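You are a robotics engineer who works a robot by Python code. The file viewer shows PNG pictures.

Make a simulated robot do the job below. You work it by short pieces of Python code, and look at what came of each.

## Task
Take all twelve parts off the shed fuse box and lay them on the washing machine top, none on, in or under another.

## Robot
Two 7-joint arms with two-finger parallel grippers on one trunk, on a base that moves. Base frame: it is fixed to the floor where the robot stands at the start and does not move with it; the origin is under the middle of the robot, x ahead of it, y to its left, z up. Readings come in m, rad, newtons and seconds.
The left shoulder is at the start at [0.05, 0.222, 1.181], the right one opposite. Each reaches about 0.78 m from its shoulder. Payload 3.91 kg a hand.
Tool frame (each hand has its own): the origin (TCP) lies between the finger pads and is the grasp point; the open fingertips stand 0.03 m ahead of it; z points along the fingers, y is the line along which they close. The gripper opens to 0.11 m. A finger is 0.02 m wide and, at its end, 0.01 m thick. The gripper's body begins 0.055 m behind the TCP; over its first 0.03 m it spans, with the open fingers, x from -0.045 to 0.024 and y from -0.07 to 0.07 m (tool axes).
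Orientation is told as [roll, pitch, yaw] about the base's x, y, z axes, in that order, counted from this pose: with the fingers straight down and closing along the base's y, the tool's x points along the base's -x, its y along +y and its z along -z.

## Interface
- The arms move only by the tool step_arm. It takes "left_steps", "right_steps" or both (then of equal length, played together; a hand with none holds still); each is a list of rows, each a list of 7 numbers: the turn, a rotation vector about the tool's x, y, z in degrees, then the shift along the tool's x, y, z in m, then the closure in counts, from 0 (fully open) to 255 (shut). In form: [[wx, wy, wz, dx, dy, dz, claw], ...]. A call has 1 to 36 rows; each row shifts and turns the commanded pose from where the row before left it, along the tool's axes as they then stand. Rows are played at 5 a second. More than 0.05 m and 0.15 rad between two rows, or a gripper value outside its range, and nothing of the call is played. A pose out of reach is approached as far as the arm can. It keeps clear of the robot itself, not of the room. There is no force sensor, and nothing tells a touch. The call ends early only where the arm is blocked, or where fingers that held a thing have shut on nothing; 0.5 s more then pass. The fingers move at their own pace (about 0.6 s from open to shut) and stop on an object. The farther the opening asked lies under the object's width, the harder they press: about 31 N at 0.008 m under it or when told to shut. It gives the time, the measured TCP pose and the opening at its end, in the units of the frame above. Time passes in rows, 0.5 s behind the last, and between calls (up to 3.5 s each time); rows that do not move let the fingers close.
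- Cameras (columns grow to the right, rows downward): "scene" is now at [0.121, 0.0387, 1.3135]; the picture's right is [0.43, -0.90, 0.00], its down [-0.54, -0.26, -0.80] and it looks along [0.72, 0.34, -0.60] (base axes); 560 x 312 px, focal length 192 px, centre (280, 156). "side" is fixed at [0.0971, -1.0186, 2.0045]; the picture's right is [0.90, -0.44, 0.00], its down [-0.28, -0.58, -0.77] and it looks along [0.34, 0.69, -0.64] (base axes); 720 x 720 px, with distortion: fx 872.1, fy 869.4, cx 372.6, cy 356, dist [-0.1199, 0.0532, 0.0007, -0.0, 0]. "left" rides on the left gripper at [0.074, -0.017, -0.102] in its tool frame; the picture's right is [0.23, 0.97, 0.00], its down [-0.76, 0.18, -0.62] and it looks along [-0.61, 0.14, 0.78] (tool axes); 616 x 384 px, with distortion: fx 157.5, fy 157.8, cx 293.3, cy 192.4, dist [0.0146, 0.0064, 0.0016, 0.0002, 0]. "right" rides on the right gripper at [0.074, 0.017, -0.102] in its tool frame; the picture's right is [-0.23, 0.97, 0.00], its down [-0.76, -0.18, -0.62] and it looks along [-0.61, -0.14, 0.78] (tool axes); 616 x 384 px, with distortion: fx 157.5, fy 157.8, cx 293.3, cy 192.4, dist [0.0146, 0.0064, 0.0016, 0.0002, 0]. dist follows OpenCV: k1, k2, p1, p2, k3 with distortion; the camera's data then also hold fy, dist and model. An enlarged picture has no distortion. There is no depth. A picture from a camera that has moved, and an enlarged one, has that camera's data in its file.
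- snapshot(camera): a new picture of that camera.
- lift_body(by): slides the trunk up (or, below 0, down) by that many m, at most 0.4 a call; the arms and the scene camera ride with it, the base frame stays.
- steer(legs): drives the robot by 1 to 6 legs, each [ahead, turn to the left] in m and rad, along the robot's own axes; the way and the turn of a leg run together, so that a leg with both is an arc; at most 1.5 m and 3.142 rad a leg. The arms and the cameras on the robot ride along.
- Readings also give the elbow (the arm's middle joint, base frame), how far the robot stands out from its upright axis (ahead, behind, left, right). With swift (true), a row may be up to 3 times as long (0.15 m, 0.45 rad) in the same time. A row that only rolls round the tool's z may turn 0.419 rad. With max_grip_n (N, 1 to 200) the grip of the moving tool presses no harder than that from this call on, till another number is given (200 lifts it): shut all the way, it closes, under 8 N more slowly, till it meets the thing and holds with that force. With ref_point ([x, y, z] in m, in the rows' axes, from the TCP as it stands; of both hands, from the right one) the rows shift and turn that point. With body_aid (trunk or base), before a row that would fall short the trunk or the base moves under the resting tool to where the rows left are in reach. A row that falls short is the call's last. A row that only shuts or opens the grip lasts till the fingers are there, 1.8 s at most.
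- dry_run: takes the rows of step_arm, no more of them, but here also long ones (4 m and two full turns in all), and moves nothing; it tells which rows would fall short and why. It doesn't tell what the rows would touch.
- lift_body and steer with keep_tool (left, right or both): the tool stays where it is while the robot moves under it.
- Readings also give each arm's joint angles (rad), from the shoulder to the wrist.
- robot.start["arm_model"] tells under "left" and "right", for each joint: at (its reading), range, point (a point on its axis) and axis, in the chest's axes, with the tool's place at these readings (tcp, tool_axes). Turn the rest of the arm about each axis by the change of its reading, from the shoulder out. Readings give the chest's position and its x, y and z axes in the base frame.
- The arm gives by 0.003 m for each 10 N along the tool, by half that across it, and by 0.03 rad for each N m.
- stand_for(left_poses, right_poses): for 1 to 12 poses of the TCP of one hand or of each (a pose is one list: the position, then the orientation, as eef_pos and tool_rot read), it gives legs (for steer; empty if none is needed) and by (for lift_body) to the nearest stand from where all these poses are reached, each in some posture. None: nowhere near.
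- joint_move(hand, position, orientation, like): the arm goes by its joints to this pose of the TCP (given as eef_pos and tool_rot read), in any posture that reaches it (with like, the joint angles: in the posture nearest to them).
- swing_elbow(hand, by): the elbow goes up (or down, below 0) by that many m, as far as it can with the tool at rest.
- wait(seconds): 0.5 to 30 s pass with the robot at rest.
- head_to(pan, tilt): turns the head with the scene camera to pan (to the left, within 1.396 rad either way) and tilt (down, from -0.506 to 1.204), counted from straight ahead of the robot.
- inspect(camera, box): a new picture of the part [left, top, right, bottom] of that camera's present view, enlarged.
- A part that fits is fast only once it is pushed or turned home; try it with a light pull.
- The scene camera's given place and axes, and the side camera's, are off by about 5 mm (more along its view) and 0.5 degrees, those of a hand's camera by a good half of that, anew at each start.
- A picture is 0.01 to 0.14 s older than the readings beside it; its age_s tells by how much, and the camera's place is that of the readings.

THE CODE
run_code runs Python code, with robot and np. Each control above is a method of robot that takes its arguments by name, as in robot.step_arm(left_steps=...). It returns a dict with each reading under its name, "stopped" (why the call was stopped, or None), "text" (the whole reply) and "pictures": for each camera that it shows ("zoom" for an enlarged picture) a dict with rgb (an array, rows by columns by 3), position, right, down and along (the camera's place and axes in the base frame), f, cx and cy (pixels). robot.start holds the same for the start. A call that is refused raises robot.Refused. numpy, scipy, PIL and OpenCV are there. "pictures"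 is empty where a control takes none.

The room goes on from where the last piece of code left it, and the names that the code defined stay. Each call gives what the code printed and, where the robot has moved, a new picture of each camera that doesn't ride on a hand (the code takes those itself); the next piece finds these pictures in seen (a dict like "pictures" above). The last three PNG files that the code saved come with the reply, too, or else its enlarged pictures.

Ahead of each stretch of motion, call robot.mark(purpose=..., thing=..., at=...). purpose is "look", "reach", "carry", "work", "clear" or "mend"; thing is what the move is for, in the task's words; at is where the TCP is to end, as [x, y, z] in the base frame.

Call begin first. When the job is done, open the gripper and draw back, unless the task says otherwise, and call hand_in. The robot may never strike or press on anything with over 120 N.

Request:
begin()

```text
The code runs in /workdir/runs/start0.
t: 0.0
left_eef_pos: [0.3845, 0.341, 1.0601]
left_tool_rot: [0.0, 0.0, 0.002]
left_width: 0.1102
left_joint angles: [-0.485, 2.08, 0.464, 1.951, 1.963, -1.342, 0.572]
left_elbow: [0.1375, 0.4797, 1.3063]
right_eef_pos: [0.3394, -0.037, 1.1172]
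right_tool_rot: [0.002, 0.0, -0.001]
right_width: 0.11
right_joint angles: [1.829, 0.403, -1.408, 1.932, -1.253, 1.724, -1.566]
right_elbow: [0.3216, -0.3228, 1.2567]
trunk travel left (down, up): [-0.423, 0.059]
robot x, y, heading: [0.0027, -0.0021, 0.003]
stands out: [0.432, 0.293, 0.551, 0.378]
chest position: [0.0005, -0.0003, 1.1805]
chest axes: [[1.0, 0.0, 0.0], [0.0, 1.0, 0.0], [0.0, 0.0, 1.0]]
head pan, tilt: [0.445, 0.644]
at 0 s; pictures: scene, side
```

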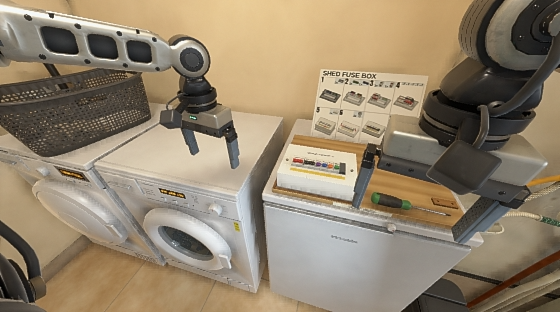

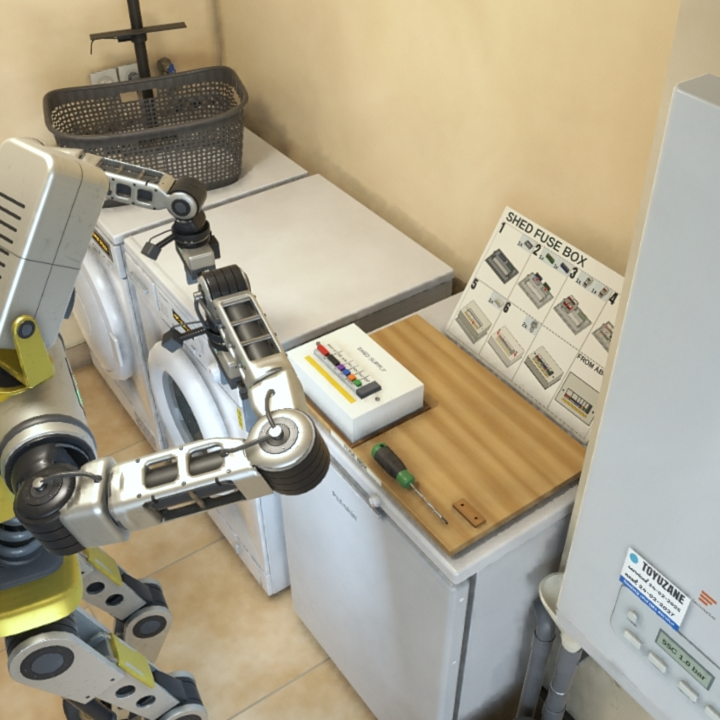

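```python
from PIL import Image
import cv2
def save(p,name):
    Image.fromarray(p['rgb'] if isinstance(p,dict) else p).save(name)
a=robot.inspect(camera='scene',box=[305,62,435,147])['pictures']['zoom']; save(a,'a.png')
b=robot.inspect(camera='side',box=[440,195,640,455])['pictures']['zoom']; save(b,'b.png')
c=robot.inspect(camera='side',box=[280,310,440,460])['pictures']['zoom']; save(c,'c.png')
print(a['rgb'].shape,b['rgb'].shape,c['rgb'].shape)
print({k:v for k,v in a.items() if k!='rgb'})
print(robot.start.keys())
print(robot.start['arm_model'])
```

```text
(312, 560, 3) (720, 720, 3) (720, 720, 3)
{'position': array([0.121 , 0.0387, 1.3135]), 'right': array([ 0.4308, -0.9024,  0.    ]), 'down': array([-0.5421, -0.2588, -0.7994]), 'along': array([ 0.7214,  0.3444, -0.6007]), 'f': 705.2, 'cx': -50.4, 'cy': 345.0, 'age_s': 0.023}
dict_keys(['stopped', 'text', 't', 'left_eef_pos', 'left_tool_rot', 'left_width', 'left_joint angles', 'left_elbow', 'right_eef_pos', 'right_tool_rot', 'right_width', 'right_joint angles', 'right_elbow', 'trunk travel left (down, up)', 'robot x, y, heading', 'stands out', 'chest position', 'chest axes', 'head pan, tilt', 'pictures', 'arm_model'])
{'left': {'at': [-0.4859, 2.07956, 0.46408, 1.95163, 1.96367, -1.34163, 0.57299], 'range': [[-1.15192, 2.96706], [-0.40143, 2.56563], [-2.56563, 2.56563], [0.03491, 2.51327], [-2.86234, 2.86234], [-2.00713, 2.00713], [-3.00197, 3.00197]], 'point': [[0.05, 0.1578, 0.0], [0.05, 0.2222, 0.0], [0.0703, 0.3002, 0.0385], [0.1372, 0.4778, 0.1268], [0.2241, 0.4438, 0.1133], [0.3845, 0.3406, 0.0689], [0.3845, 0.3406, 0.0139]], 'axis': [[0.0, -1.0, 0.0], [0.8842, 0.0, -0.4671], [-0.2275, -0.8733, -0.4308], [0.0311, 0.4356, -0.8996], [-0.819, 0.527, 0.2269], [-0.5412, -0.8409, -0.0003], [-0.0004, -0.0001, 1.0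]], 'slides': [False, False, False, False, False, False, False], 'tcp': [0.3846, 0.3406, -0.1211], 'tool_axes': [[-1.0, -0.0012, -0.0004], [-0.0012, 1.0, 0.0001], [0.0004, 0.0001, -1.0]]}, 'right': {'at': [1.82876, 0.403, -1.40866, 1.9326, -1.25315, 1.72456, -1.56573], 'range': [[-1.15192, 2.96706], [-0.40143, 2.56563], [-2.56563, 2.56563], [0.03491, 2.51327], [-2.86234, 2.86234], [-2.00713, 2.00713], [-3.00197, 3.00197]], 'point': [[0.05, -0.1578, 0.0], [0.05, -0.2222, 0.0], [0.1294, -0.2573, 0.021], [0.3214, -0.3208, 0.0749], [0.34, -0.2307, 0.0954], [0.3394, -0.0372, 0.1258], [0.3394, -0.0371, 0.0708]], 'axis': [[0.0, -1.0, 0.0], [0.2551, 0.0, -0.9669], [0.8894, -0.3922, 0.2347], [-0.313, -0.1485, 0.9381], [-0.0034, 0.9879, 0.1553], [-1.0, -0.0032, -0.0012], [0.0012, 0.002, -1.0]], 'slides': [False, False, False, False, False, False, False], 'tcp': [0.3396, -0.0368, -0.0642], 'tool_axes': [[-1.0, 0.0019, -0.0012], [0.0019, 1.0, 0.002], [0.0012, 0.002, -1.0]]}}
at 0 s; pictures: a.png, b.png, c.png
```

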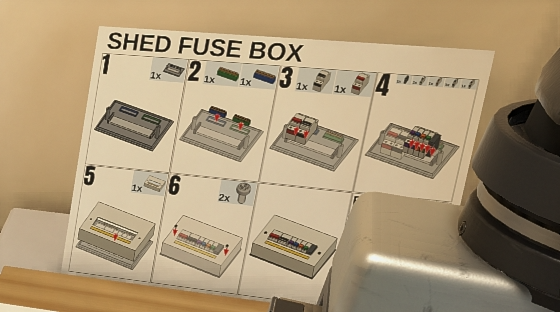

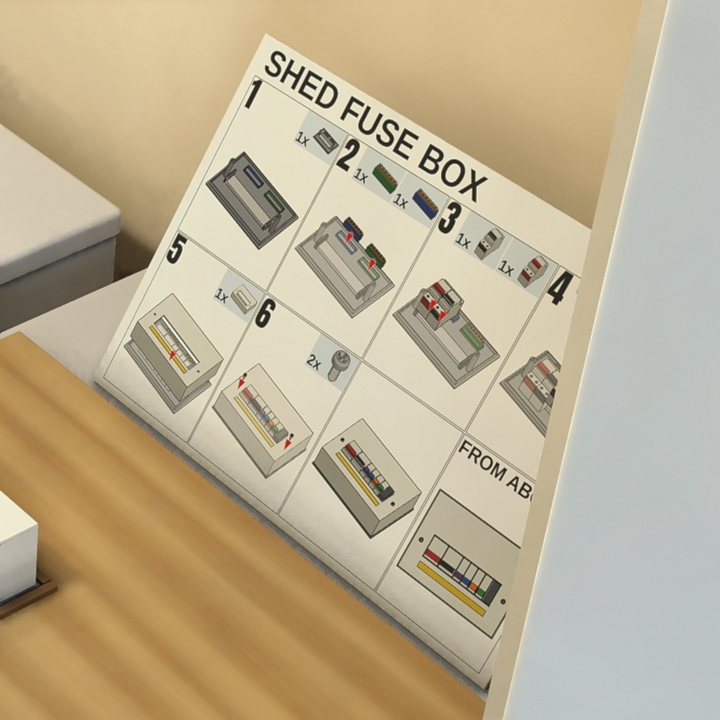

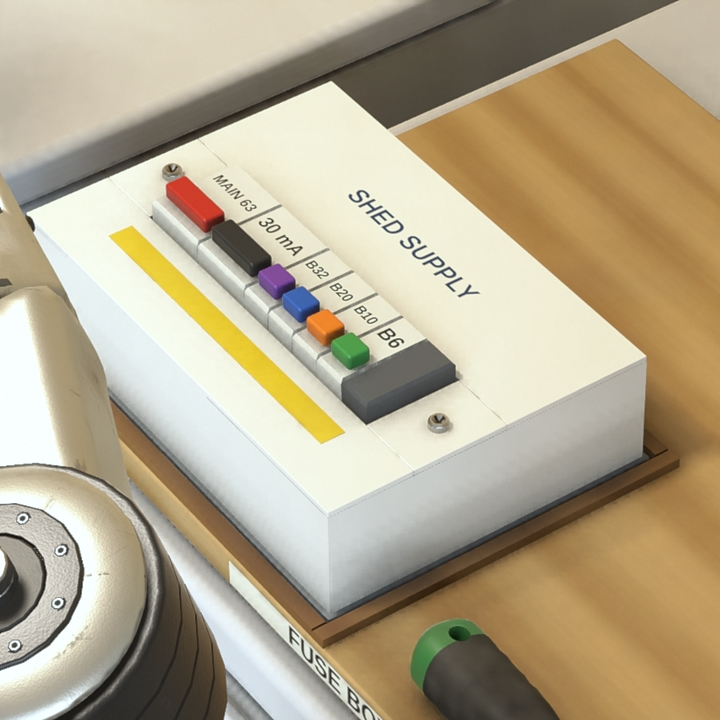

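```python
def insp(cam,box,name=None):
    p=robot.inspect(camera=cam,box=box)['pictures']['zoom']
    if name: save(p,name)
    return p
insp('side',[478,215,598,335],'a.png')
insp('side',[445,285,565,405],'b.png')
insp('scene',[345,72,430,120],'c.png')
```

```text
at 0 s; pictures: a.png, b.png, c.png
```

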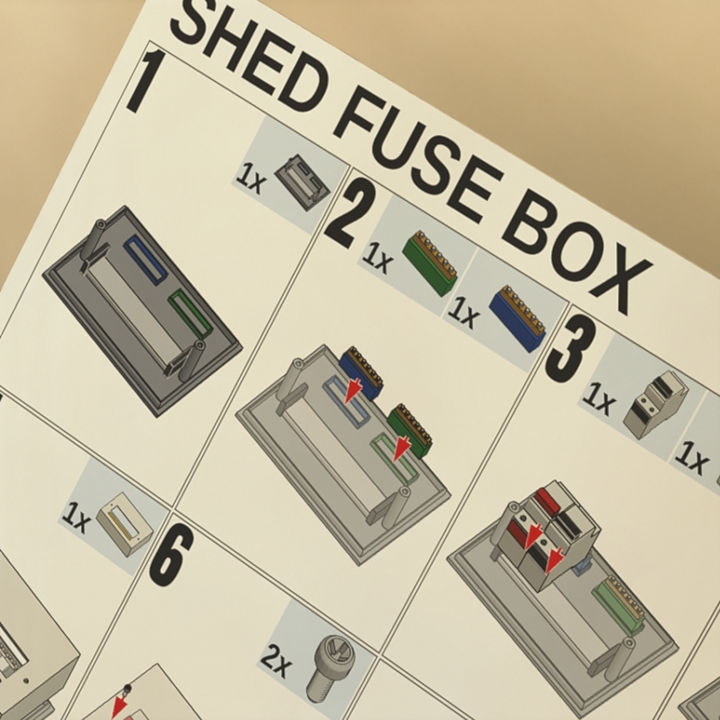

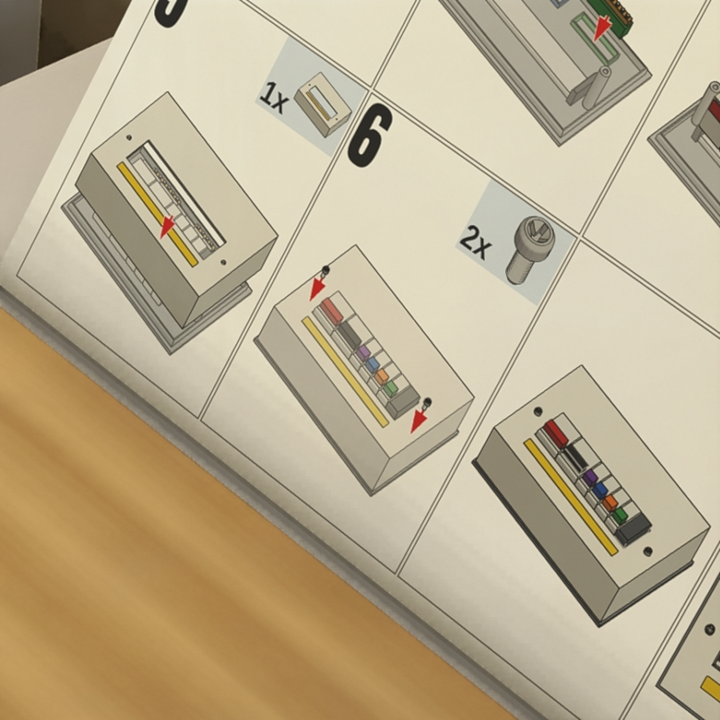

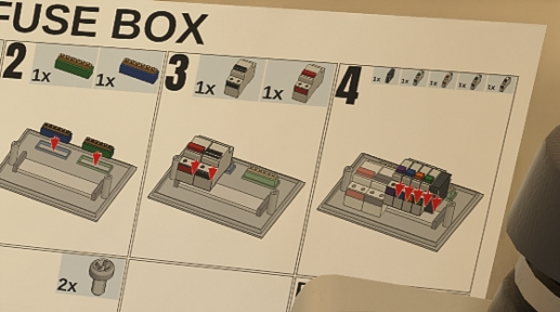

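```python
z_sd_side=insp('side',[365,425,495,555],'a.png')
z_box_scene=insp('scene',[268,138,378,204],'b.png')
z_sd_scene=insp('scene',[362,172,472,234],'c.png')
```

```text
at 0 s; pictures: a.png, b.png, c.png
```

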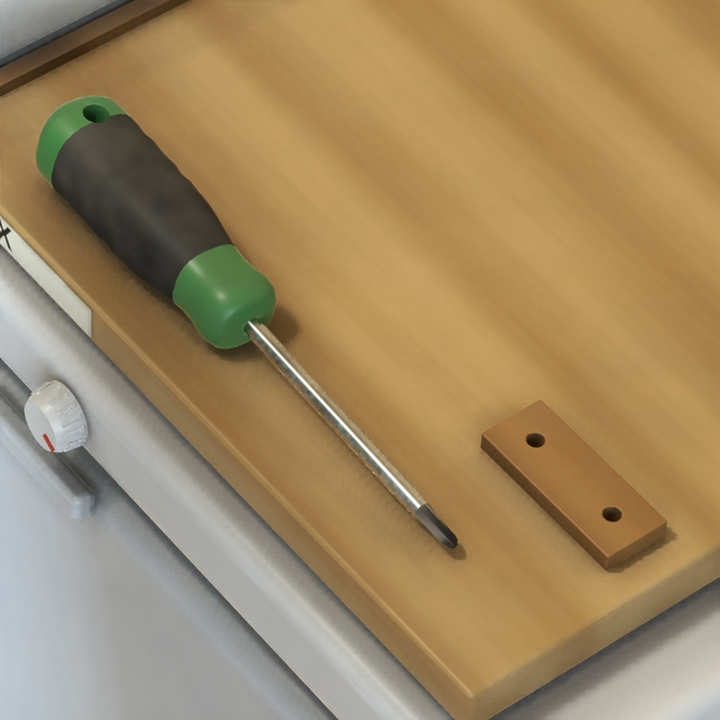

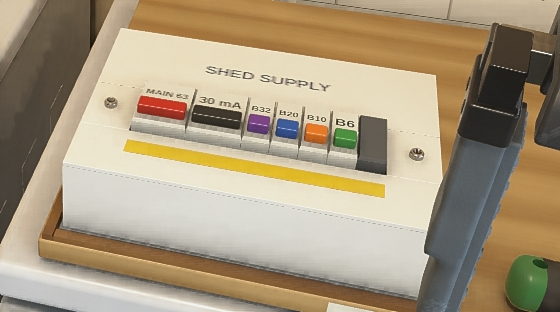

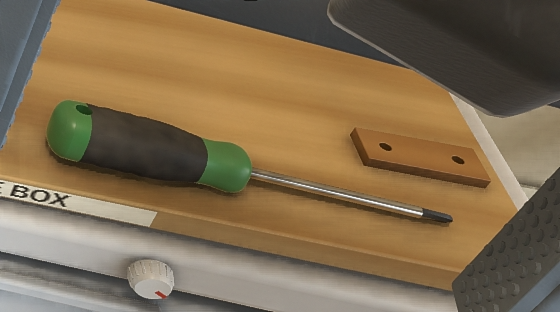

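```python
def snap(cam,name=None):
    p=robot.snapshot(camera=cam)['pictures'][cam]
    if name: save(p,name)
    return p
pl=snap('left','a.png'); pr=snap('right','b.png')
print({k:v for k,v in pr.items() if k!='rgb'})
print({k:v for k,v in robot.start['pictures']['side'].items() if k!='rgb'})
```

```text
{'position': array([ 0.2644, -0.0195,  1.2202]), 'right': array([0.2302, 0.9731, 0.0016]), 'down': array([ 0.76  , -0.1808,  0.6244]), 'along': array([ 0.6079, -0.1426, -0.7811]), 'f': 157.5, 'cx': 293.3, 'cy': 192.4, 'fy': 157.8, 'dist': array([0.0146, 0.0064, 0.0016, 0.0002, 0.    ]), 'model': 'radial', 'age_s': 0.022}
{'position': array([ 0.0971, -1.0186,  2.0045]), 'right': array([ 0.8996, -0.4368,  0.    ]), 'down': array([-0.2797, -0.576 , -0.7681]), 'along': array([ 0.3355,  0.691 , -0.6403]), 'f': 872.1, 'cx': 372.6, 'cy': 356.0, 'fy': 869.4, 'dist': array([-0.1199,  0.0532,  0.0007, -0.    ,  0.    ]), 'model': 'radial', 'age_s': 0.104}
at 0 s; pictures: a.png, b.png
```

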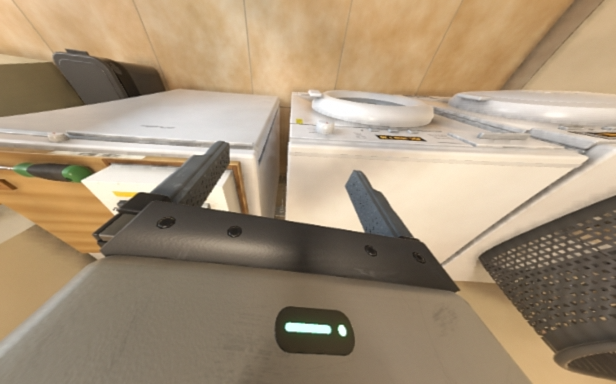

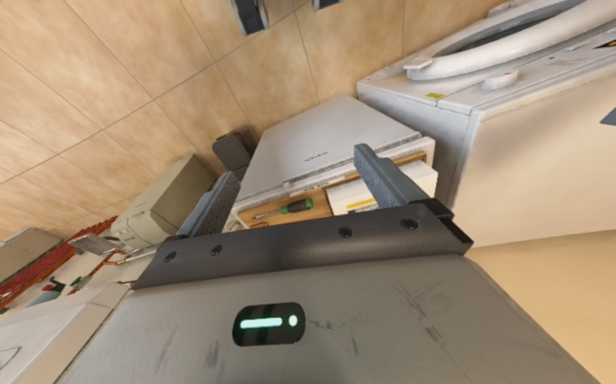

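```python
from scipy.spatial.transform import Rotation as Rot
np.set_printoptions(precision=4,suppress=True,linewidth=150)
def Kof(p):
    return np.array([[p['f'],0,p['cx']],[0,p.get('fy',p['f']),p['cy']],[0,0,1.]])
def Rof(p):
    M=np.array([p['right'],p['down'],p['along']],float)
    U,S,Vt=np.linalg.svd(M); return U@Vt
def ray(p,uv):
    d=p.get('dist',None)
    x=cv2.undistortPoints(np.array([[uv]],float),Kof(p),None if d is None else np.array(d,float)).reshape(2)
    v=Rof(p).T@np.array([x[0],x[1],1]); return np.array(p['position'],float),v/np.linalg.norm(v)
def proj(p,X):
    X=np.atleast_2d(np.array(X,float)); Y=(X-p['position'])@Rof(p).T
    d=p.get('dist',None)
    uv,_=cv2.projectPoints(Y,np.zeros(3),np.zeros(3),Kof(p),None if d is None else np.array(d,float))
    return uv.reshape(-1,2).squeeze()
def tri(*obs):
    A=np.zeros((3,3));b=np.zeros(3);rs=[ray(p,uv) for p,uv in obs]
    for o,v in rs:
        M=np.eye(3)-np.outer(v,v);A+=M;b+=M@o
    X=np.linalg.solve(A,b)
    return X,np.array([np.linalg.norm(np.cross(X-o,v)) for o,v in rs])
def onz(p,uv,z):
    o,v=ray(p,uv); return o+v*(z-o[2])/v[2]
z_box_side=c
pairs={'screwL':((172,171),(110.5,102.5)),'screwR':((439,421),(417,153.5)),
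'cov_backL':((331,81),(121.5,28.5)),'cov_backR':((646,356),(436,74.5)),'cov_frontL':((29,214),(62.5,164)),
'yel_FL':((109,236),(123.5,151.5)),'yel_FR':((322,443),(385,197)),'yel_BR':((344,433),(385,184.5)),'yel_BL':((132,226),(127,140))}
for k,(s,h) in pairs.items(): print(k,*tri((z_box_side,s),(z_box_scene,h)))
pairs2={'tip':((455,545),(452,219)),'shaft0':((250,325),(251,174)),'hole1':((535,440),(385.5,147)),'hole2':((612,514),(458,160)),'hhole':((96,113),(84,109)),'dark':((420,509),(423,213)),'label':((92,313),(157,211))}
for k,(s,h) in pairs2.items(): print(k,*tri((z_sd_side,s),(z_sd_scene,h)))
z_w_side=insp('side',[110,100,470,460],'a.png')
z_w_scene=insp('scene',[80,95,300,219],'b.png')
insp('side',[360,380,396,416],'c.png')
```

```text
screwL [0.5855 0.2342 0.9203] [0.0003 0.0003]
screwR [0.6166 0.0313 0.9254] [0.0008 0.0008]
cov_backL [0.677  0.2649 0.9187] [0.0003 0.0003]
cov_backR [0.7132 0.0324 0.9235] [0. 0.]
cov_frontL [0.5194 0.2395 0.9147] [0.001 0.001]
yel_FL [0.5438 0.2064 0.9185] [0.0007 0.0007]
yel_FR [0.5693 0.0425 0.9231] [0.0008 0.0008]
yel_BR [0.5802 0.0444 0.9231] [0.0005 0.0005]
yel_BL [0.5556 0.2089 0.9182] [0.0005 0.0005]
tip [ 0.6109 -0.2424  0.8717] [0.0013 0.0013]
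shaft0 [ 0.5925 -0.1435  0.8782] [0.0023 0.0023]
hole1 [ 0.6533 -0.2178  0.8721] [0.0012 0.0012]
hole2 [ 0.6593 -0.2534  0.8726] [0.0012 0.0012]
hhole [ 0.584  -0.0532  0.8949] [0.0011 0.0011]
dark [ 0.6068 -0.2276  0.874 ] [0.0017 0.0017]
label [ 0.5584 -0.1022  0.8606] [0.0011 0.0011]
at 0 s; pictures: a.png, b.png, c.png
```

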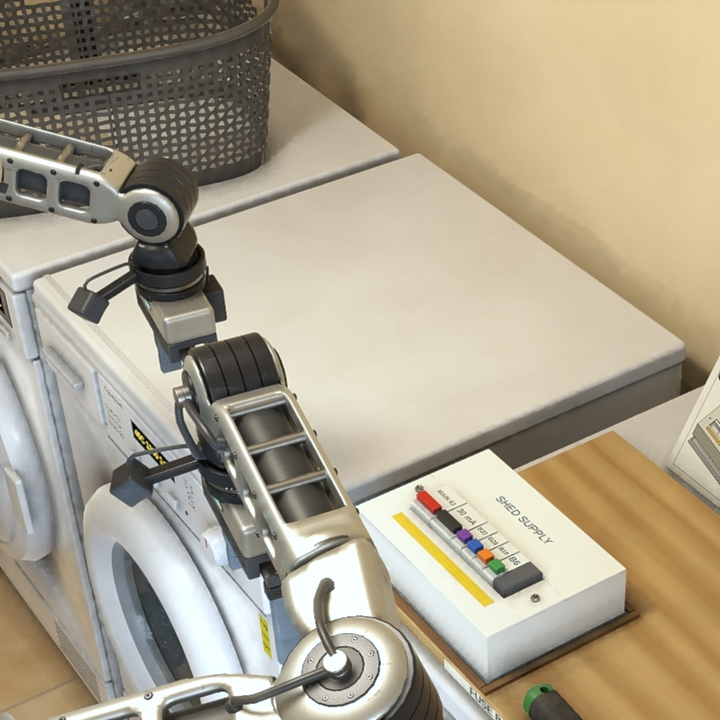

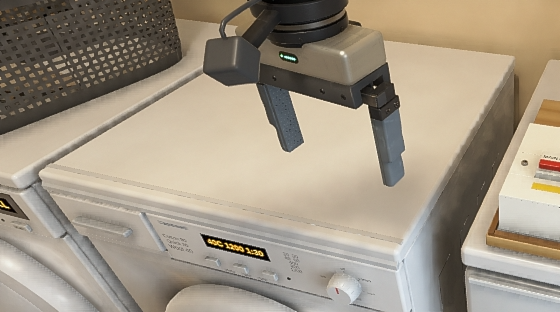

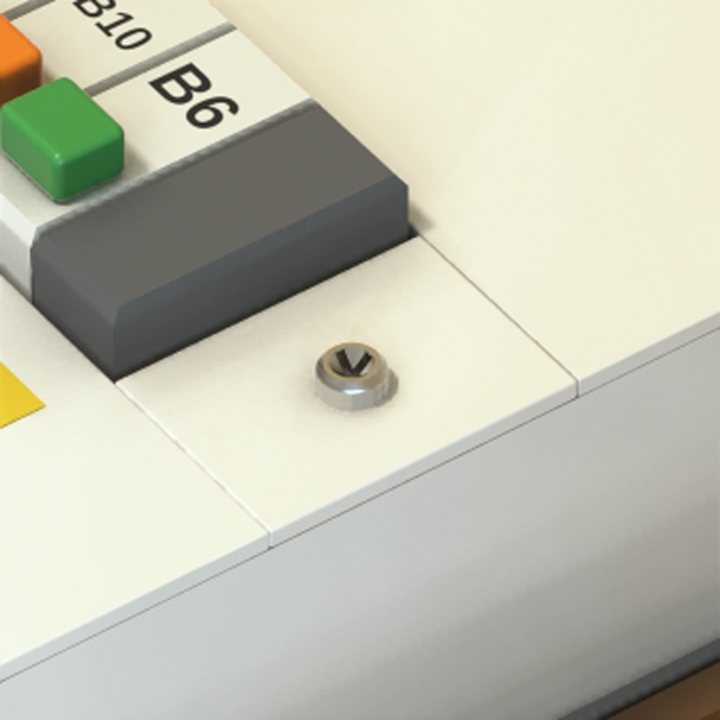

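```python
print('wm back right',*tri((z_w_side,(685,345)),(z_w_scene,(514,56))))
print('wm front left',*tri((z_w_side,(37,281)),(z_w_scene,(41,171))))
for z in (0.84,0.85,0.86): print(z,onz(z_w_scene,(400,250),z),onz(z_w_scene,(514,56),z),onz(z_w_side,(685,345),z),onz(z_w_side,(418,153),z))
print('feet',onz(pr,(252,33),0.02),onz(pr,(328,8),0.02))
r1=insp('right',[0,140,260,384],'a.png')
r2=insp('right',[225,150,345,235],'b.png')
l1=insp('left',[0,120,170,230],'c.png')
```

```text
wm back right [1.0252 0.4503 0.8359] [0.0033 0.0033]
wm front left [0.3541 0.9973 0.8049] [0.0075 0.0075]
0.84 [0.4438 0.3448 0.84  ] [1.0233 0.4509 0.84  ] [1.0192 0.44   0.84  ] [0.9197 1.028  0.84  ]
0.85 [0.437  0.3384 0.85  ] [1.0042 0.4422 0.85  ] [1.0113 0.4275 0.85  ] [0.9127 1.0104 0.85  ]
0.86 [0.4301 0.3319 0.86  ] [0.9852 0.4335 0.86  ] [1.0034 0.4149 0.86  ] [0.9056 0.9928 0.86  ]
feet [ 0.0881 -0.2025  0.02  ] [0.0966 0.1991 0.02  ]
at 0 s; pictures: a.png, b.png, c.png
```

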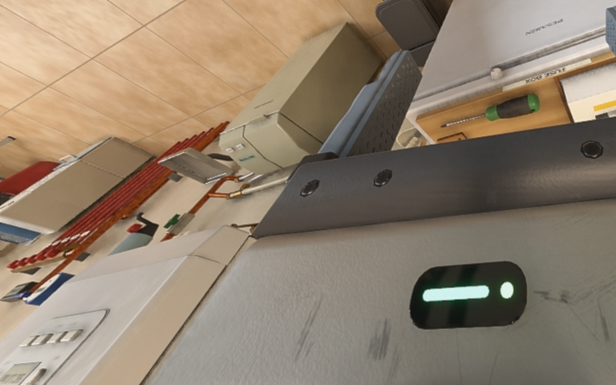

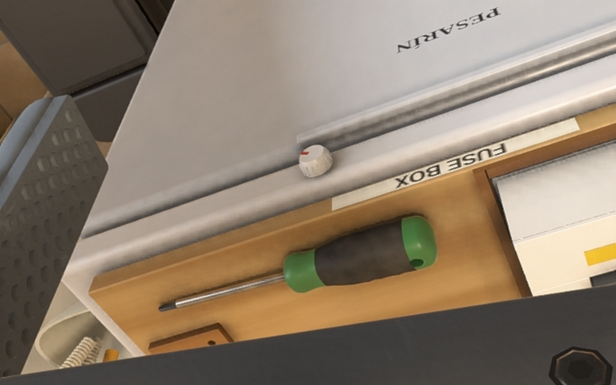

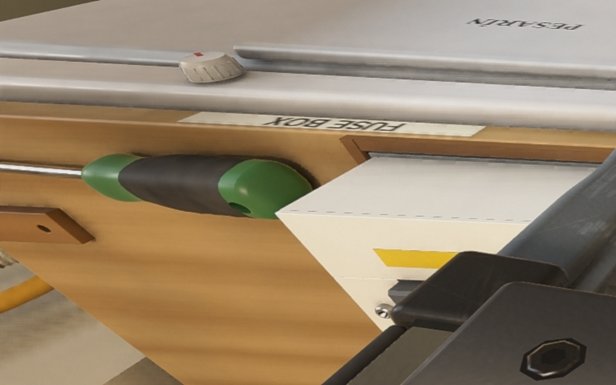

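```python
side0=robot.start['pictures']['side']; scene0=robot.start['pictures']['scene']
print('boiler button',*tri((side0,(632,640)),(r1,(73,322))))
print('boiler corner',*tri((side0,(560,625)),(r1,(180,250))))
AM=robot.start['arm_model']
R0=np.diag([-1.,1,-1])
def rpy2R(r): return Rot.from_euler('xyz',r).as_matrix()@R0
def R2rpy(R): return Rot.from_matrix(R@R0).as_euler('xyz')
def fk(h,q,full=False):
    m=AM[h]; R=np.eye(3); t=np.zeros(3); pts=[]
    for i in range(7):
        a=np.array(m['axis'][i]);a/=np.linalg.norm(a);p=np.array(m['point'][i])
        pts.append(R@p+t)
        Ri=Rot.from_rotvec(a*(q[i]-m['at'][i])).as_matrix()
        t=t+R@(p-Ri@p); R=R@Ri
    P=R@np.array(m['tcp'])+t; RR=R@np.array(m['tool_axes']).T
    return (P,RR,pts) if full else (P,RR)
from scipy.optimize import least_squares
def ik(h,P,R,stand,q0=None,w=0.003):
    x,y,hd,cz=stand; C=Rot.from_euler('z',hd).as_matrix()
    Pc=C.T@(np.array(P)-[x,y,cz]); Rc=C.T@R
    rg=np.array(AM[h]['range']); q0=np.array(AM[h]['at'] if q0 is None else q0)
    q0=np.clip(q0,rg[:,0]+1e-3,rg[:,1]-1e-3)
    def f(q):
        p,r=fk(h,q); return np.r_[p-Pc,0.3*Rot.from_matrix(r@Rc.T).as_rotvec(),w*(q-q0)]
    s=least_squares(f,q0,bounds=(rg[:,0],rg[:,1]))
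    el=C@fk(h,s.x,True)[2][3]+[x,y,cz]
    return s.x,np.linalg.norm(s.fun[:6]),el
yaw=0.153
n=np.array([np.cos(yaw),np.sin(yaw),0]);u=np.array([-np.sin(yaw),np.cos(yaw),0]);ez=np.array([0,0,1.])
def rot(ax,deg): return Rot.from_rotvec(np.array(ax,float)/np.linalg.norm(ax)*np.radians(deg)).as_matrix()
Rd=rpy2R([0,0,yaw])
for st in [(0.183,0.119,0.15,1.18),(0.18,0.09,0.3,1.18),(0.17,0.11,0.2,1.23)]:
    print(st)
    for nm,h,P,R in [('screwR','left',[0.617,0.031,1.10],Rd),('screwL','left',[0.585,0.234,1.10],Rd),('drv','right',[0.59,-0.12,0.89],Rd),
        ('covR','right',[0.635,0.005,0.92],rot(n,15)@rot(ez,90)@Rd),('covL','left',[0.596,0.265,0.92],rot(n,-15)@rot(ez,-90)@Rd),
        ('covR2','right',[0.62,0.40,0.91],rot(n,15)@rot(ez,90)@Rd),('covL2','left',[0.58,0.66,0.91],rot(n,-15)@rot(ez,-90)@Rd),
        ('covR3','right',[0.62,0.40,0.91],rot(n,40)@rot(ez,90)@Rd),
        ('hoR','right',[0.52,0.10,1.08],rot(n,45)@rot(ez,90)@Rd),('hoL','left',[0.52,0.14,1.12],rot(n,-45)@Rd)]:
        q,e,el=ik(h,P,R,st); print(' ',nm,q.round(2),round(e,4),el.round(2))
```

```text
boiler button [ 0.5787 -0.6753  1.1545] [0.0067 0.0067]
boiler corner [ 0.5648 -0.5822  1.0769] [0.0006 0.0006]
(0.183, 0.119, 0.15, 1.18)
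  screwR [-1.15  2.57  1.46  2.    1.91 -1.18  1.4 ] 0.2092 [0.41 0.53 1.28]
  screwL [-1.15  2.57  1.43  1.86  1.93 -1.49  1.26] 0.0419 [0.41 0.53 1.28]
  drv [ 1.45  1.21 -1.78  2.04 -1.76  1.3  -2.28] 0.0001 [ 0.43 -0.34  1.16]
  covR [ 2.06  0.58 -2.57  2.13 -1.89  0.53 -3.  ] 0.0921 [ 0.52 -0.21  1.29]
  covL [-1.15  2.57  0.82  1.9   1.93 -0.72 -0.54] 0.0331 [0.42 0.53 1.27]
  covR2 [ 1.64 -0.27 -2.    1.24 -1.57  0.86 -3.  ] 0.091 [0.53 0.04 1.19]
  covL2 [-1.15  2.28  0.28  1.05  2.71 -1.06 -1.99] 0.0009 [0.35 0.59 1.24]
  covR3 [ 1.66 -0.15 -2.15  1.35 -1.57  0.28 -3.  ] 0.0685 [0.54 0.01 1.19]
  hoR [ 1.46  0.9  -1.26  2.44 -1.57  1.03 -3.  ] 0.0672 [ 0.5  -0.28  1.16]
  hoL [-0.88  2.57  1.1   2.13  2.38 -0.5   1.11] 0.0001 [0.38 0.52 1.34]
(0.18, 0.09, 0.3, 1.18)
  screwR [-1.15  2.57  1.47  2.04  1.91 -1.14  1.3 ] 0.2346 [0.35 0.53 1.28]
  screwL [-1.15  2.57  1.43  1.86  1.92 -1.43  1.11] 0.0746 [0.35 0.53 1.28]
  drv [ 1.44  1.37 -1.8   2.15 -1.8   1.29 -2.17] 0.0001 [ 0.45 -0.36  1.16]
  covR [ 2.07  0.73 -2.57  2.18 -1.87  0.62 -3.  ] 0.0788 [ 0.55 -0.23  1.27]
  covL [-1.15  2.57  0.87  1.88  1.98 -0.74 -0.71] 0.0698 [0.35 0.53 1.27]
  covR2 [ 1.62 -0.16 -1.97  1.21 -1.57  0.9  -3.  ] 0.0805 [0.55 0.04 1.19]
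  covL2 [-1.15  2.5   0.21  1.03  2.86 -1.02 -2.06] 0.0404 [0.33 0.55 1.26]
  covR3 [ 1.63 -0.04 -2.12  1.33 -1.57  0.33 -3.  ] 0.057 [0.57 0.01 1.19]
  hoR [ 1.31  1.   -1.09  2.47 -1.57  1.1  -3.  ] 0.0463 [ 0.53 -0.29  1.14]
  hoL [-1.15  2.57  1.37  2.03  2.24 -0.71  1.08] 0.0079 [0.35 0.53 1.28]
(0.17, 0.11, 0.2, 1.23)
  screwR [-1.15  2.57  1.35  2.03  1.87 -1.07  1.35] 0.2253 [0.38 0.53 1.33]
  screwL [-1.15  2.57  1.29  1.88  1.88 -1.32  1.19] 0.0609 [0.38 0.53 1.33]
  drv [ 1.37  1.19 -1.85  1.96 -1.84  1.17 -2.26] 0.0001 [ 0.44 -0.34  1.2 ]
  covR [ 1.91  0.61 -2.57  2.02 -1.97  0.5  -3.  ] 0.0822 [ 0.53 -0.21  1.3 ]
  covL [-1.15  2.57  0.72  1.9   1.94 -0.59 -0.64] 0.0778 [0.38 0.53 1.32]
  covR2 [ 1.58 -0.27 -2.12  1.17 -1.57  0.74 -3.  ] 0.0935 [0.52 0.05 1.22]
  covL2 [-1.15  2.39  0.14  1.15  2.86 -0.87 -2.05] 0.0448 [0.34 0.58 1.3 ]
  covR3 [ 1.58 -0.17 -2.27  1.24 -1.57  0.18 -3.  ] 0.0705 [0.54 0.02 1.22]
  hoR [ 2.33  0.7  -2.57  2.4  -1.7   0.09 -3.  ] 0.0489 [ 0.48 -0.24  1.38]
  hoL [-1.15  2.57  1.2   2.08  2.11 -0.53  1.17] 0.003 [0.38 0.53 1.33]
at 0 s; pictures: none, as the robot has not moved
```

```python
def ony(p,uv,y):
    o,v=ray(p,uv); return o+v*(y-o[1])/v[1]
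for y in (0.1,0.15,0.2): print('knees',ony(side0,(172,615),y),ony(side0,(205,705),-y))
insp('side',[0,420,300,720],'a.png')
print('door',*tri((side0,(150,370)),(scene0,(146,222))))
print('wm knob',*tri((z_w_side,(212,545)),(z_w_scene,(341,290))))
qL=[1.5,0.8,-1.6,1.8,1.6,-1.4,1.0]; qR=[1.5,0.8,-1.6,1.8,-1.6,1.4,-0.7]
BC=np.array([0.616,0.135,0])
def B(d,l,z): return BC+d*n+l*u+z*ez
for st in [(0.183,0.119,0.15,1.18),(0.195,0.11,0.2,1.18)]:
    print(st)
    for nm,h,P,R in [('screwR','left',[0.617,0.031,1.10],Rd),('screwL','left',[0.585,0.234,1.10],Rd),('drv','right',[0.59,-0.12,0.89],rot(ez,-90)@Rd),
        ('covR','right',B(0,-0.135,0.92),rot(n,20)@rot(ez,-90)@Rd),('covL','left',B(0,0.135,0.92),rot(n,-20)@rot(ez,90)@Rd),('covLb','left',B(0,0.135,0.92),rot(n,-20)@rot(ez,-90)@Rd),
        ('covR2','right',B(0.075,0.24,0.91),rot(n,20)@rot(ez,-90)@Rd),('covL2','left',B(0.075,0.51,0.91),rot(n,-20)@rot(ez,90)@Rd),
        ('hoR','right',B(-0.08,-0.1,1.06),rot(n,45)@rot(ez,-90)@Rd),('hoL','left',B(-0.08,-0.06,1.10),rot(n,-45)@Rd),
        ('pl1','left',B(-0.085,0.27,0.91),Rd),('pl2','left',B(-0.085,0.70,0.91),Rd)]:
        q,e,el=ik(h,P,R,st,qL if h=='left' else qR); print(' ',nm,q.round(2),round(e,4),el.round(2))
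zz=insp('side',[362,435,422,495],'b.png')
```

```text
knees [0.1705 0.1    0.4267] [ 0.1719 -0.1     0.3806]
knees [0.1737 0.15   0.3562] [ 0.1678 -0.15    0.469 ]
knees [0.177  0.2    0.2857] [ 0.1637 -0.2     0.5574]
door [0.3525 0.9439 0.4041] [0.0142 0.0142]
wm knob [0.411  0.4371 0.7493] [0.0027 0.0027]
(0.183, 0.119, 0.15, 1.18)
  screwR [ 1.81 -0.29 -1.49  0.99  1.76 -1.7   1.3 ] 0.0001 [0.48 0.28 1.25]
  screwL [ 1.81  0.41 -1.51  1.7   1.81 -1.7   1.31] 0.0 [0.45 0.49 1.25]
  drv [ 1.39  1.21 -1.72  2.04 -1.77  1.32 -0.72] 0.0 [ 0.42 -0.34  1.16]
  covR [ 1.36  0.96 -1.57  1.82 -1.49  1.18 -0.77] 0.0 [ 0.48 -0.3   1.14]
  covL [ 1.36  0.7  -1.57  1.8   1.55 -1.17  2.64] 0.0001 [0.41 0.56 1.13]
  covLb [ 1.37  0.7  -1.59  1.8   1.55 -1.16 -0.5 ] 0.0001 [0.41 0.56 1.13]
  covR2 [ 1.37 -0.4  -1.56  0.49 -1.51  1.18 -0.73] 0.0024 [0.5  0.08 1.13]
  covL2 [ 1.35  0.98 -1.52  0.81  1.92 -1.46  1.35] 0.0001 [0.34 0.61 1.14]
  hoR [ 1.46  1.26 -1.39  2.17 -1.04  1.05 -0.78] 0.0 [ 0.42 -0.35  1.17]
  hoL [ 1.52  0.35 -1.33  1.94  1.59 -1.01  1.6 ] 0.0 [0.47 0.47 1.17]
  pl1 [ 1.43  1.06 -1.71  2.18  1.36 -1.4   1.16] 0.0 [0.32 0.62 1.15]
  pl2 [ 1.39  1.47 -1.67  1.06  1.69 -1.32 -0.43] 0.0001 [0.2  0.64 1.17]
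(0.195, 0.11, 0.2, 1.18)
  screwR [ 1.82 -0.31 -1.49  1.03  1.77 -1.7   1.31] 0.0001 [0.49 0.28 1.25]
  screwL [ 1.82  0.39 -1.5   1.71  1.82 -1.69  1.3 ] 0.0 [0.45 0.49 1.25]
  drv [ 1.38  1.29 -1.73  2.13 -1.8   1.31 -0.65] 0.0 [ 0.44 -0.35  1.16]
  covR [ 1.36  1.04 -1.58  1.92 -1.52  1.15 -0.69] 0.0 [ 0.5  -0.31  1.14]
  covL [ 1.36  0.67 -1.57  1.81  1.55 -1.17  2.62] 0.0001 [0.4  0.55 1.13]
  covLb [ 1.37  0.68 -1.59  1.81  1.56 -1.16 -0.52] 0.0001 [0.4  0.55 1.13]
  covR2 [ 1.36 -0.31 -1.54  0.64 -1.57  1.17 -0.61] 0.0002 [0.53 0.06 1.12]
  covL2 [ 1.35  0.92 -1.51  0.76  1.9  -1.48  1.32] 0.0001 [0.34 0.6  1.14]
  hoR [ 1.49  1.34 -1.42  2.26 -1.05  1.   -0.73] 0.0 [ 0.43 -0.36  1.18]
  hoL [ 1.52  0.33 -1.33  1.96  1.6  -1.01  1.58] 0.0 [0.47 0.47 1.17]
  pl1 [ 1.43  1.03 -1.71  2.18  1.36 -1.4   1.12] 0.0 [0.32 0.61 1.15]
  pl2 [ 1.38  1.41 -1.65  1.    1.69 -1.33 -0.46] 0.0001 [0.21 0.64 1.17]
at 0 s; pictures: a.png, b.png
```

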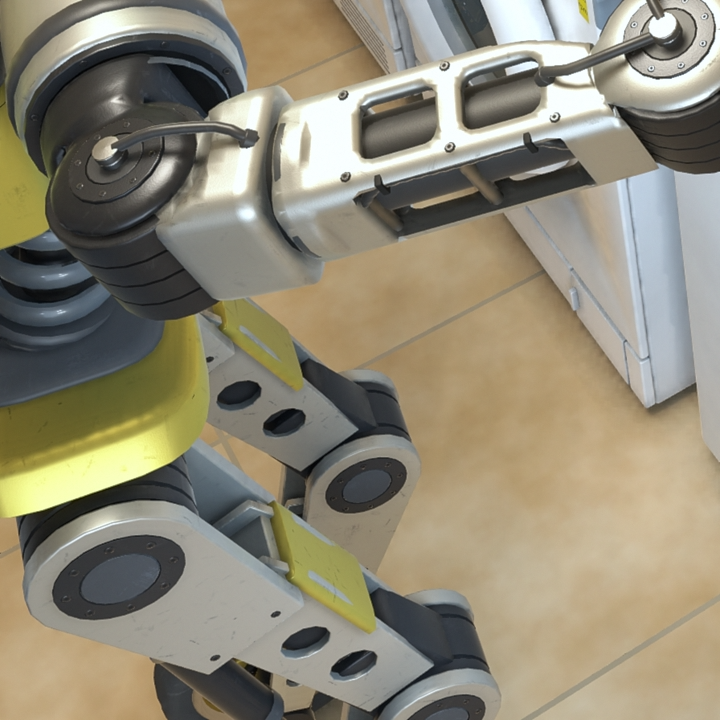

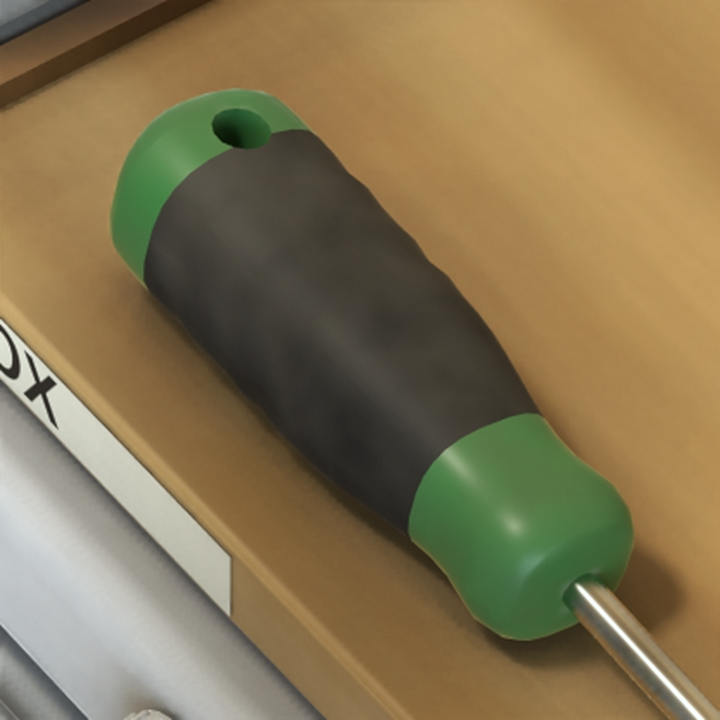

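```python
insp('scene',[0,200,190,312],'a.png')
print(proj(side0,[[0.09,0.6,1.0],[0.05,1.17,0.68]]))
print(robot.start['text'])
```

```text
[[ 25.7693 279.1632]
 [  9.0955 272.5998]]
t: 0.0
left_eef_pos: [0.3845, 0.341, 1.0601]
left_tool_rot: [0.0, 0.0, 0.002]
left_width: 0.1102
left_joint angles: [-0.485, 2.08, 0.464, 1.951, 1.963, -1.342, 0.572]
left_elbow: [0.1375, 0.4797, 1.3063]
right_eef_pos: [0.3394, -0.037, 1.1172]
right_tool_rot: [0.002, 0.0, -0.001]
right_width: 0.11
right_joint angles: [1.829, 0.403, -1.408, 1.932, -1.253, 1.724, -1.566]
right_elbow: [0.3216, -0.3228, 1.2567]
trunk travel left (down, up): [-0.423, 0.059]
robot x, y, heading: [0.0027, -0.0021, 0.003]
stands out: [0.432, 0.293, 0.551, 0.378]
chest position: [0.0005, -0.0003, 1.1805]
chest axes: [[1.0, 0.0, 0.0], [0.0, 1.0, 0.0], [0.0, 0.0, 1.0]]
head pan, tilt: [0.445, 0.644]
at 0 s; pictures: a.png
```

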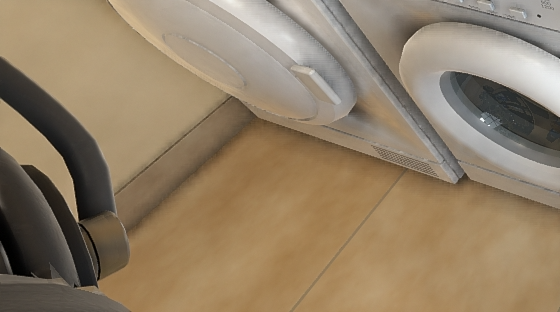

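```python
S={}
def upd(r,show=True):
    S.update({k:v for k,v in r.items() if k not in('pictures',)})
    if show:
        print('t',r.get('t'),'stopped',r.get('stopped'))
        for h in('left','right'):
            print(h,np.array(r[h+'_eef_pos']),np.array(r[h+'_tool_rot']),r[h+'_width'],np.round(r[h+'_joint angles'],2))
    return r
robot.mark(purpose='reach',thing='screwdriver',at=[0.59,-0.125,0.893])
r=upd(robot.steer(legs=[[0.04,0.75],[0.195,-0.55]]))
print(r['text'])
```

```text
t 4.2 stopped None
left [0.5119 0.5156 1.0604] [0.    0.    0.207] 0.1102 [-0.48  2.08  0.46  1.95  1.96 -1.34  0.57]
right [0.5452 0.1382 1.1168] [ 0.002 -0.001  0.205] 0.11 [ 1.83  0.4  -1.41  1.93 -1.25  1.73 -1.57]
t: 4.2
left_eef_pos: [0.5119, 0.5156, 1.0604]
left_tool_rot: [0.0, 0.0, 0.207]
left_width: 0.1102
left_joint angles: [-0.485, 2.079, 0.463, 1.951, 1.962, -1.34, 0.572]
left_elbow: [0.2407, 0.6013, 1.3092]
right_eef_pos: [0.5452, 0.1382, 1.1168]
right_tool_rot: [0.002, -0.001, 0.205]
right_width: 0.11
right_joint angles: [1.829, 0.403, -1.407, 1.932, -1.253, 1.726, -1.566]
right_elbow: [0.5873, -0.1461, 1.2568]
trunk travel left (down, up): [-0.423, 0.059]
robot x, y, heading: [0.2067, 0.1052, 0.204]
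stands out: [0.432, 0.293, 0.551, 0.379]
chest position: [0.206, 0.1028, 1.1823]
chest axes: [[0.9788, 0.2049, -0.0003], [-0.2049, 0.9788, 0.0002], [0.0003, -0.0001, 1.0]]
head pan, tilt: [0.445, 0.644]
at 4 s; pictures: scene, side
```

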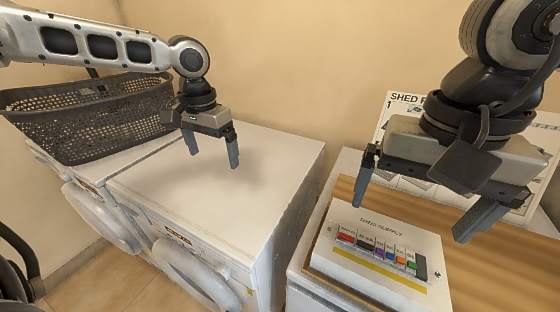

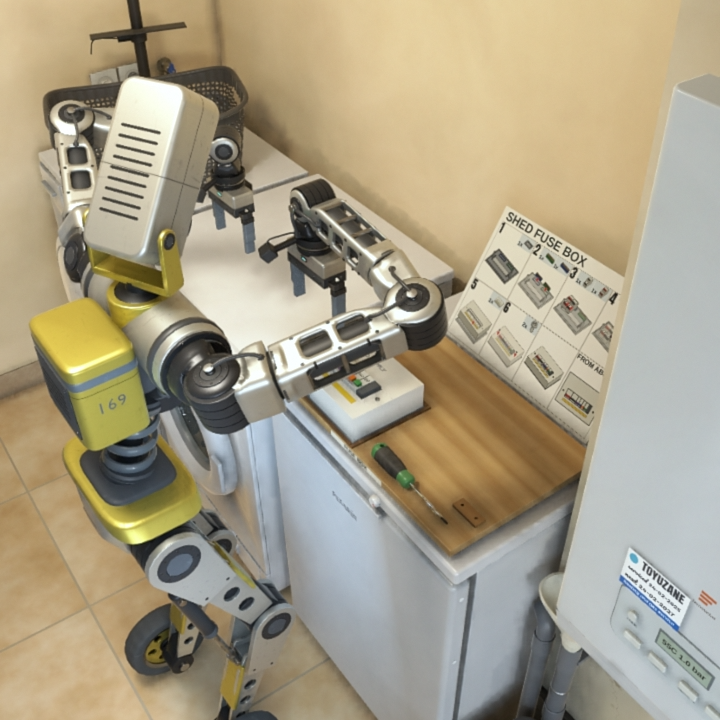

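```python
def zoom_at(cam,X,half,name=None,base=None):
    p=base or snap(cam)
    H,W=p['rgb'].shape[:2]
    c=proj(p,X); hw=half; hh=half*H/W
    x0=int(round(np.clip(c[0]-hw,0,W-2*hw))); y0=int(round(np.clip(c[1]-hh,0,H-2*hh)))
    return insp(cam,[x0,y0,min(W,int(x0+2*hw)),min(H,int(y0+2*hh))],name)
s1=zoom_at('scene',[0.60,0.135,0.92],95,'a.png')
rh1=zoom_at('right',[0.60,0.135,0.92],70,'b.png')
rh1b=zoom_at('right',[0.60,-0.14,0.88],55,'c.png')
```

```text
at 4 s; pictures: a.png, b.png, c.png
```

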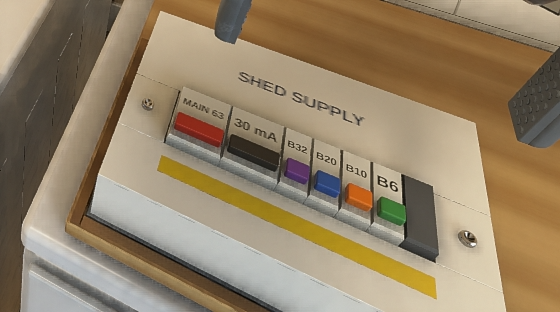

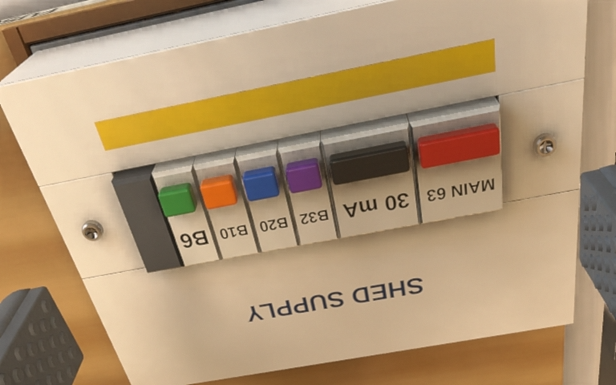

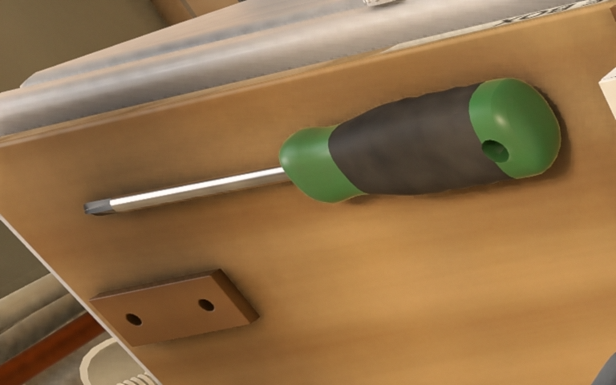

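```python
OBS=[]
def add(cam,p,d):
    for k,uv in d.items(): OBS.append((cam,p,k,np.array(uv,float)))
add('side',z_box_side,{k:v[0] for k,v in pairs.items() if not k.startswith('screw')}); add('side',z_box_side,{'cov_frontR':(330,514)})
add('scene',z_box_scene,{k:v[1] for k,v in pairs.items() if not k.startswith('screw')})
add('side',z_sd_side,{k:pairs2[k][0] for k in('hole1','hole2','hhole','label')}); add('side',z_sd_side,{'blkFL':(482,434),'blkBL':(540,400),'blkFR':(609,558)})
add('scene',z_sd_scene,{k:pairs2[k][1] for k in('hole1','hole2','hhole','label')})
add('scene',s1,{'cov_backL':(160.5,10.5),'cov_backR':(476,123),'cov_frontL':(98,176),'yel_FL':(157.5,170),'yel_FR':(437,299.5),'yel_BR':(434.5,278.5),'yel_BL':(162,155)})
add('right',rh1,{'cov_backL':(573,323),'cov_frontR':(0,84),'yel_FL':(494,38),'yel_BL':(495,70.5),'yel_FR':(95,123),'yel_BR':(105,150)})
add('right',rh1b,{'hole1':(206.5,304.5),'hole2':(133.5,319),'hhole':(495,151),'blkFL':(219,268.5),'blkBL':(250,323),'blkFR':(90,298),'cov_frontR':(599,82)})
add('right',r2,{'hhole':(416,264),'label':(332,210),'cov_frontR':(513,241),'yel_FR':(584,252),'yel_BR':(590,265)})
add('left',l1,{'cov_frontR':(276,212),'yel_FR':(372,248),'yel_BR':(387,266),'hole1':(44,228),'hhole':(240,208)})
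CAMS=['side','scene','left','right']; CORR={c:np.zeros(6) for c in CAMS}
def cor(cam,p,c=None):
    c=CORR[cam] if c is None else c
    R=Rof(p); q=dict(p); q['position']=np.array(p['position'])+R.T@c[:3]
    R2=Rot.from_rotvec(c[3:]).as_matrix()@R
    q['right'],q['down'],q['along']=R2; return q
def pin(p,X):
    if p.get('dist',None) is not None: return proj(p,X)
    Y=(np.array(X)-p['position'])@np.array([p['right'],p['down'],p['along']]).T
    return np.stack([p['f']*Y[...,0]/Y[...,2]+p['cx'],p.get('fy',p['f'])*Y[...,1]/Y[...,2]+p['cy']],-1)
PL=[['cov_backL','cov_backR','cov_frontL','cov_frontR','yel_FL','yel_FR','yel_BL','yel_BR'],['hole1','hole2','blkFL','blkBL','blkFR']]
PT={}
def BA(show=True):
    names=sorted({o[2] for o in OBS})
    X0=np.array([tri(*[(o[1],o[3]) for o in OBS if o[2]==k])[0] for k in names])
    def f(x,det=False):
        C={c:x[6*i:6*i+6] for i,c in enumerate(CAMS)}; X=dict(zip(names,x[24:].reshape(-1,3))); res=[];cache={}
        for cam,p,k,uv in OBS:
            if id(p) not in cache: cache[id(p)]=cor(cam,p,C[cam])
            e=pin(cache[id(p)],X[k])-uv
            sg=np.hypot(1.0,p['f']*(0.0002 if cam=='side' else 0.001))
            if det and np.linalg.norm(e)>2.5*sg: print('  out',cam,k,e)
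            res+=list(e/sg)
        for c in CAMS:
            s=(1 if c in('side','scene') else 0.55)
            res+=list(C[c][:3]/(np.array([.004,.004,.007])*s))+list(C[c][3:]/(0.007*s))
        for g in PL:
            zs=np.array([X[k][2] for k in g if k in X]); res+=list((zs-zs.mean())/0.0002)
        return np.array(res)
    s=least_squares(f,np.r_[np.zeros(24),X0.ravel()],loss='soft_l1',x_scale=0.01)
    for i,c in enumerate(CAMS): CORR[c]=s.x[6*i:6*i+6]
    PT.update(dict(zip(names,s.x[24:].reshape(-1,3))))
    if show:
        f(s.x,True); print('cost',s.cost,len(s.fun)-len(s.x))
        for c in CAMS: print(c,CORR[c])
        for k in names: print(k,PT[k])
BA()
```

```text
out right cov_frontR [-6.4646  3.1915]
  out right blkFL [-6.0509  5.708 ]
  out right cov_frontR [1.4677 3.1182]
cost 32.09575645410372 80
side [-0.0007 -0.0011 -0.0047 -0.0019  0.0047 -0.0009]
scene [-0.0033 -0.0018  0.0046 -0.0011 -0.0024 -0.0045]
left [ 0.0008 -0.      0.0021 -0.0009 -0.003  -0.    ]
right [-0.0023 -0.0004 -0.0004 -0.0005 -0.0012  0.0011]
blkBL [ 0.6584 -0.1984  0.8743]
blkFL [ 0.6354 -0.2017  0.8741]
blkFR [ 0.6455 -0.261   0.8742]
cov_backL [0.6667 0.2634 0.9288]
cov_backR [0.7056 0.0357 0.9288]
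cov_frontL [0.508  0.2354 0.9288]
cov_frontR [0.5476 0.0086 0.9286]
hhole [ 0.5781 -0.0485  0.8996]
hole1 [ 0.6487 -0.2119  0.8743]
hole2 [ 0.655  -0.2474  0.8743]
label [ 0.5528 -0.0969  0.8645]
yel_BL [0.5461 0.2077 0.9288]
yel_BR [0.5735 0.0481 0.9289]
yel_FL [0.5344 0.2057 0.9288]
yel_FR [0.5622 0.0459 0.9289]
at 4 s; pictures: none, as the robot has not moved
```

```python
OBS[:]=[o for o in OBS if not(o[0]=='right' and (o[2]=='blkFL' or (o[2]=='cov_frontR' and o[1] is rh1)))]
BA(False)
yaw=0.169
n=np.array([np.cos(yaw),np.sin(yaw),0]);u=np.array([-np.sin(yaw),np.cos(yaw),0]);Rd=rpy2R([0,0,yaw])
BC=np.mean([PT[k] for k in('cov_backL','cov_backR','cov_frontL','cov_frontR')],0);print(BC);BC[2]=0
def toB(X): X=np.array(X)-BC; return np.array([X@n,X@u,X@ez]).T
robot.mark(purpose='look',thing='screwdriver and fuse box',at=list(S['right_eef_pos']))
upd(robot.head_to(pan=-0.1,tilt=0.8))
s2=zoom_at('scene',[0.595,-0.135,0.88],52,'a.png')
s2b=zoom_at('scene',[0.60,0.135,0.92],75,'b.png')
```

```text
[0.6071 0.1356 0.9288]
t 5.5 stopped None
left [0.5123 0.5156 1.0605] [0.    0.    0.207] 0.1102 [-0.48  2.08  0.46  1.95  1.96 -1.34  0.57]
right [0.5454 0.1382 1.1169] [ 0.002 -0.001  0.205] 0.11 [ 1.83  0.4  -1.41  1.93 -1.25  1.73 -1.57]
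at 6 s; pictures: scene, side, a.png, b.png
```

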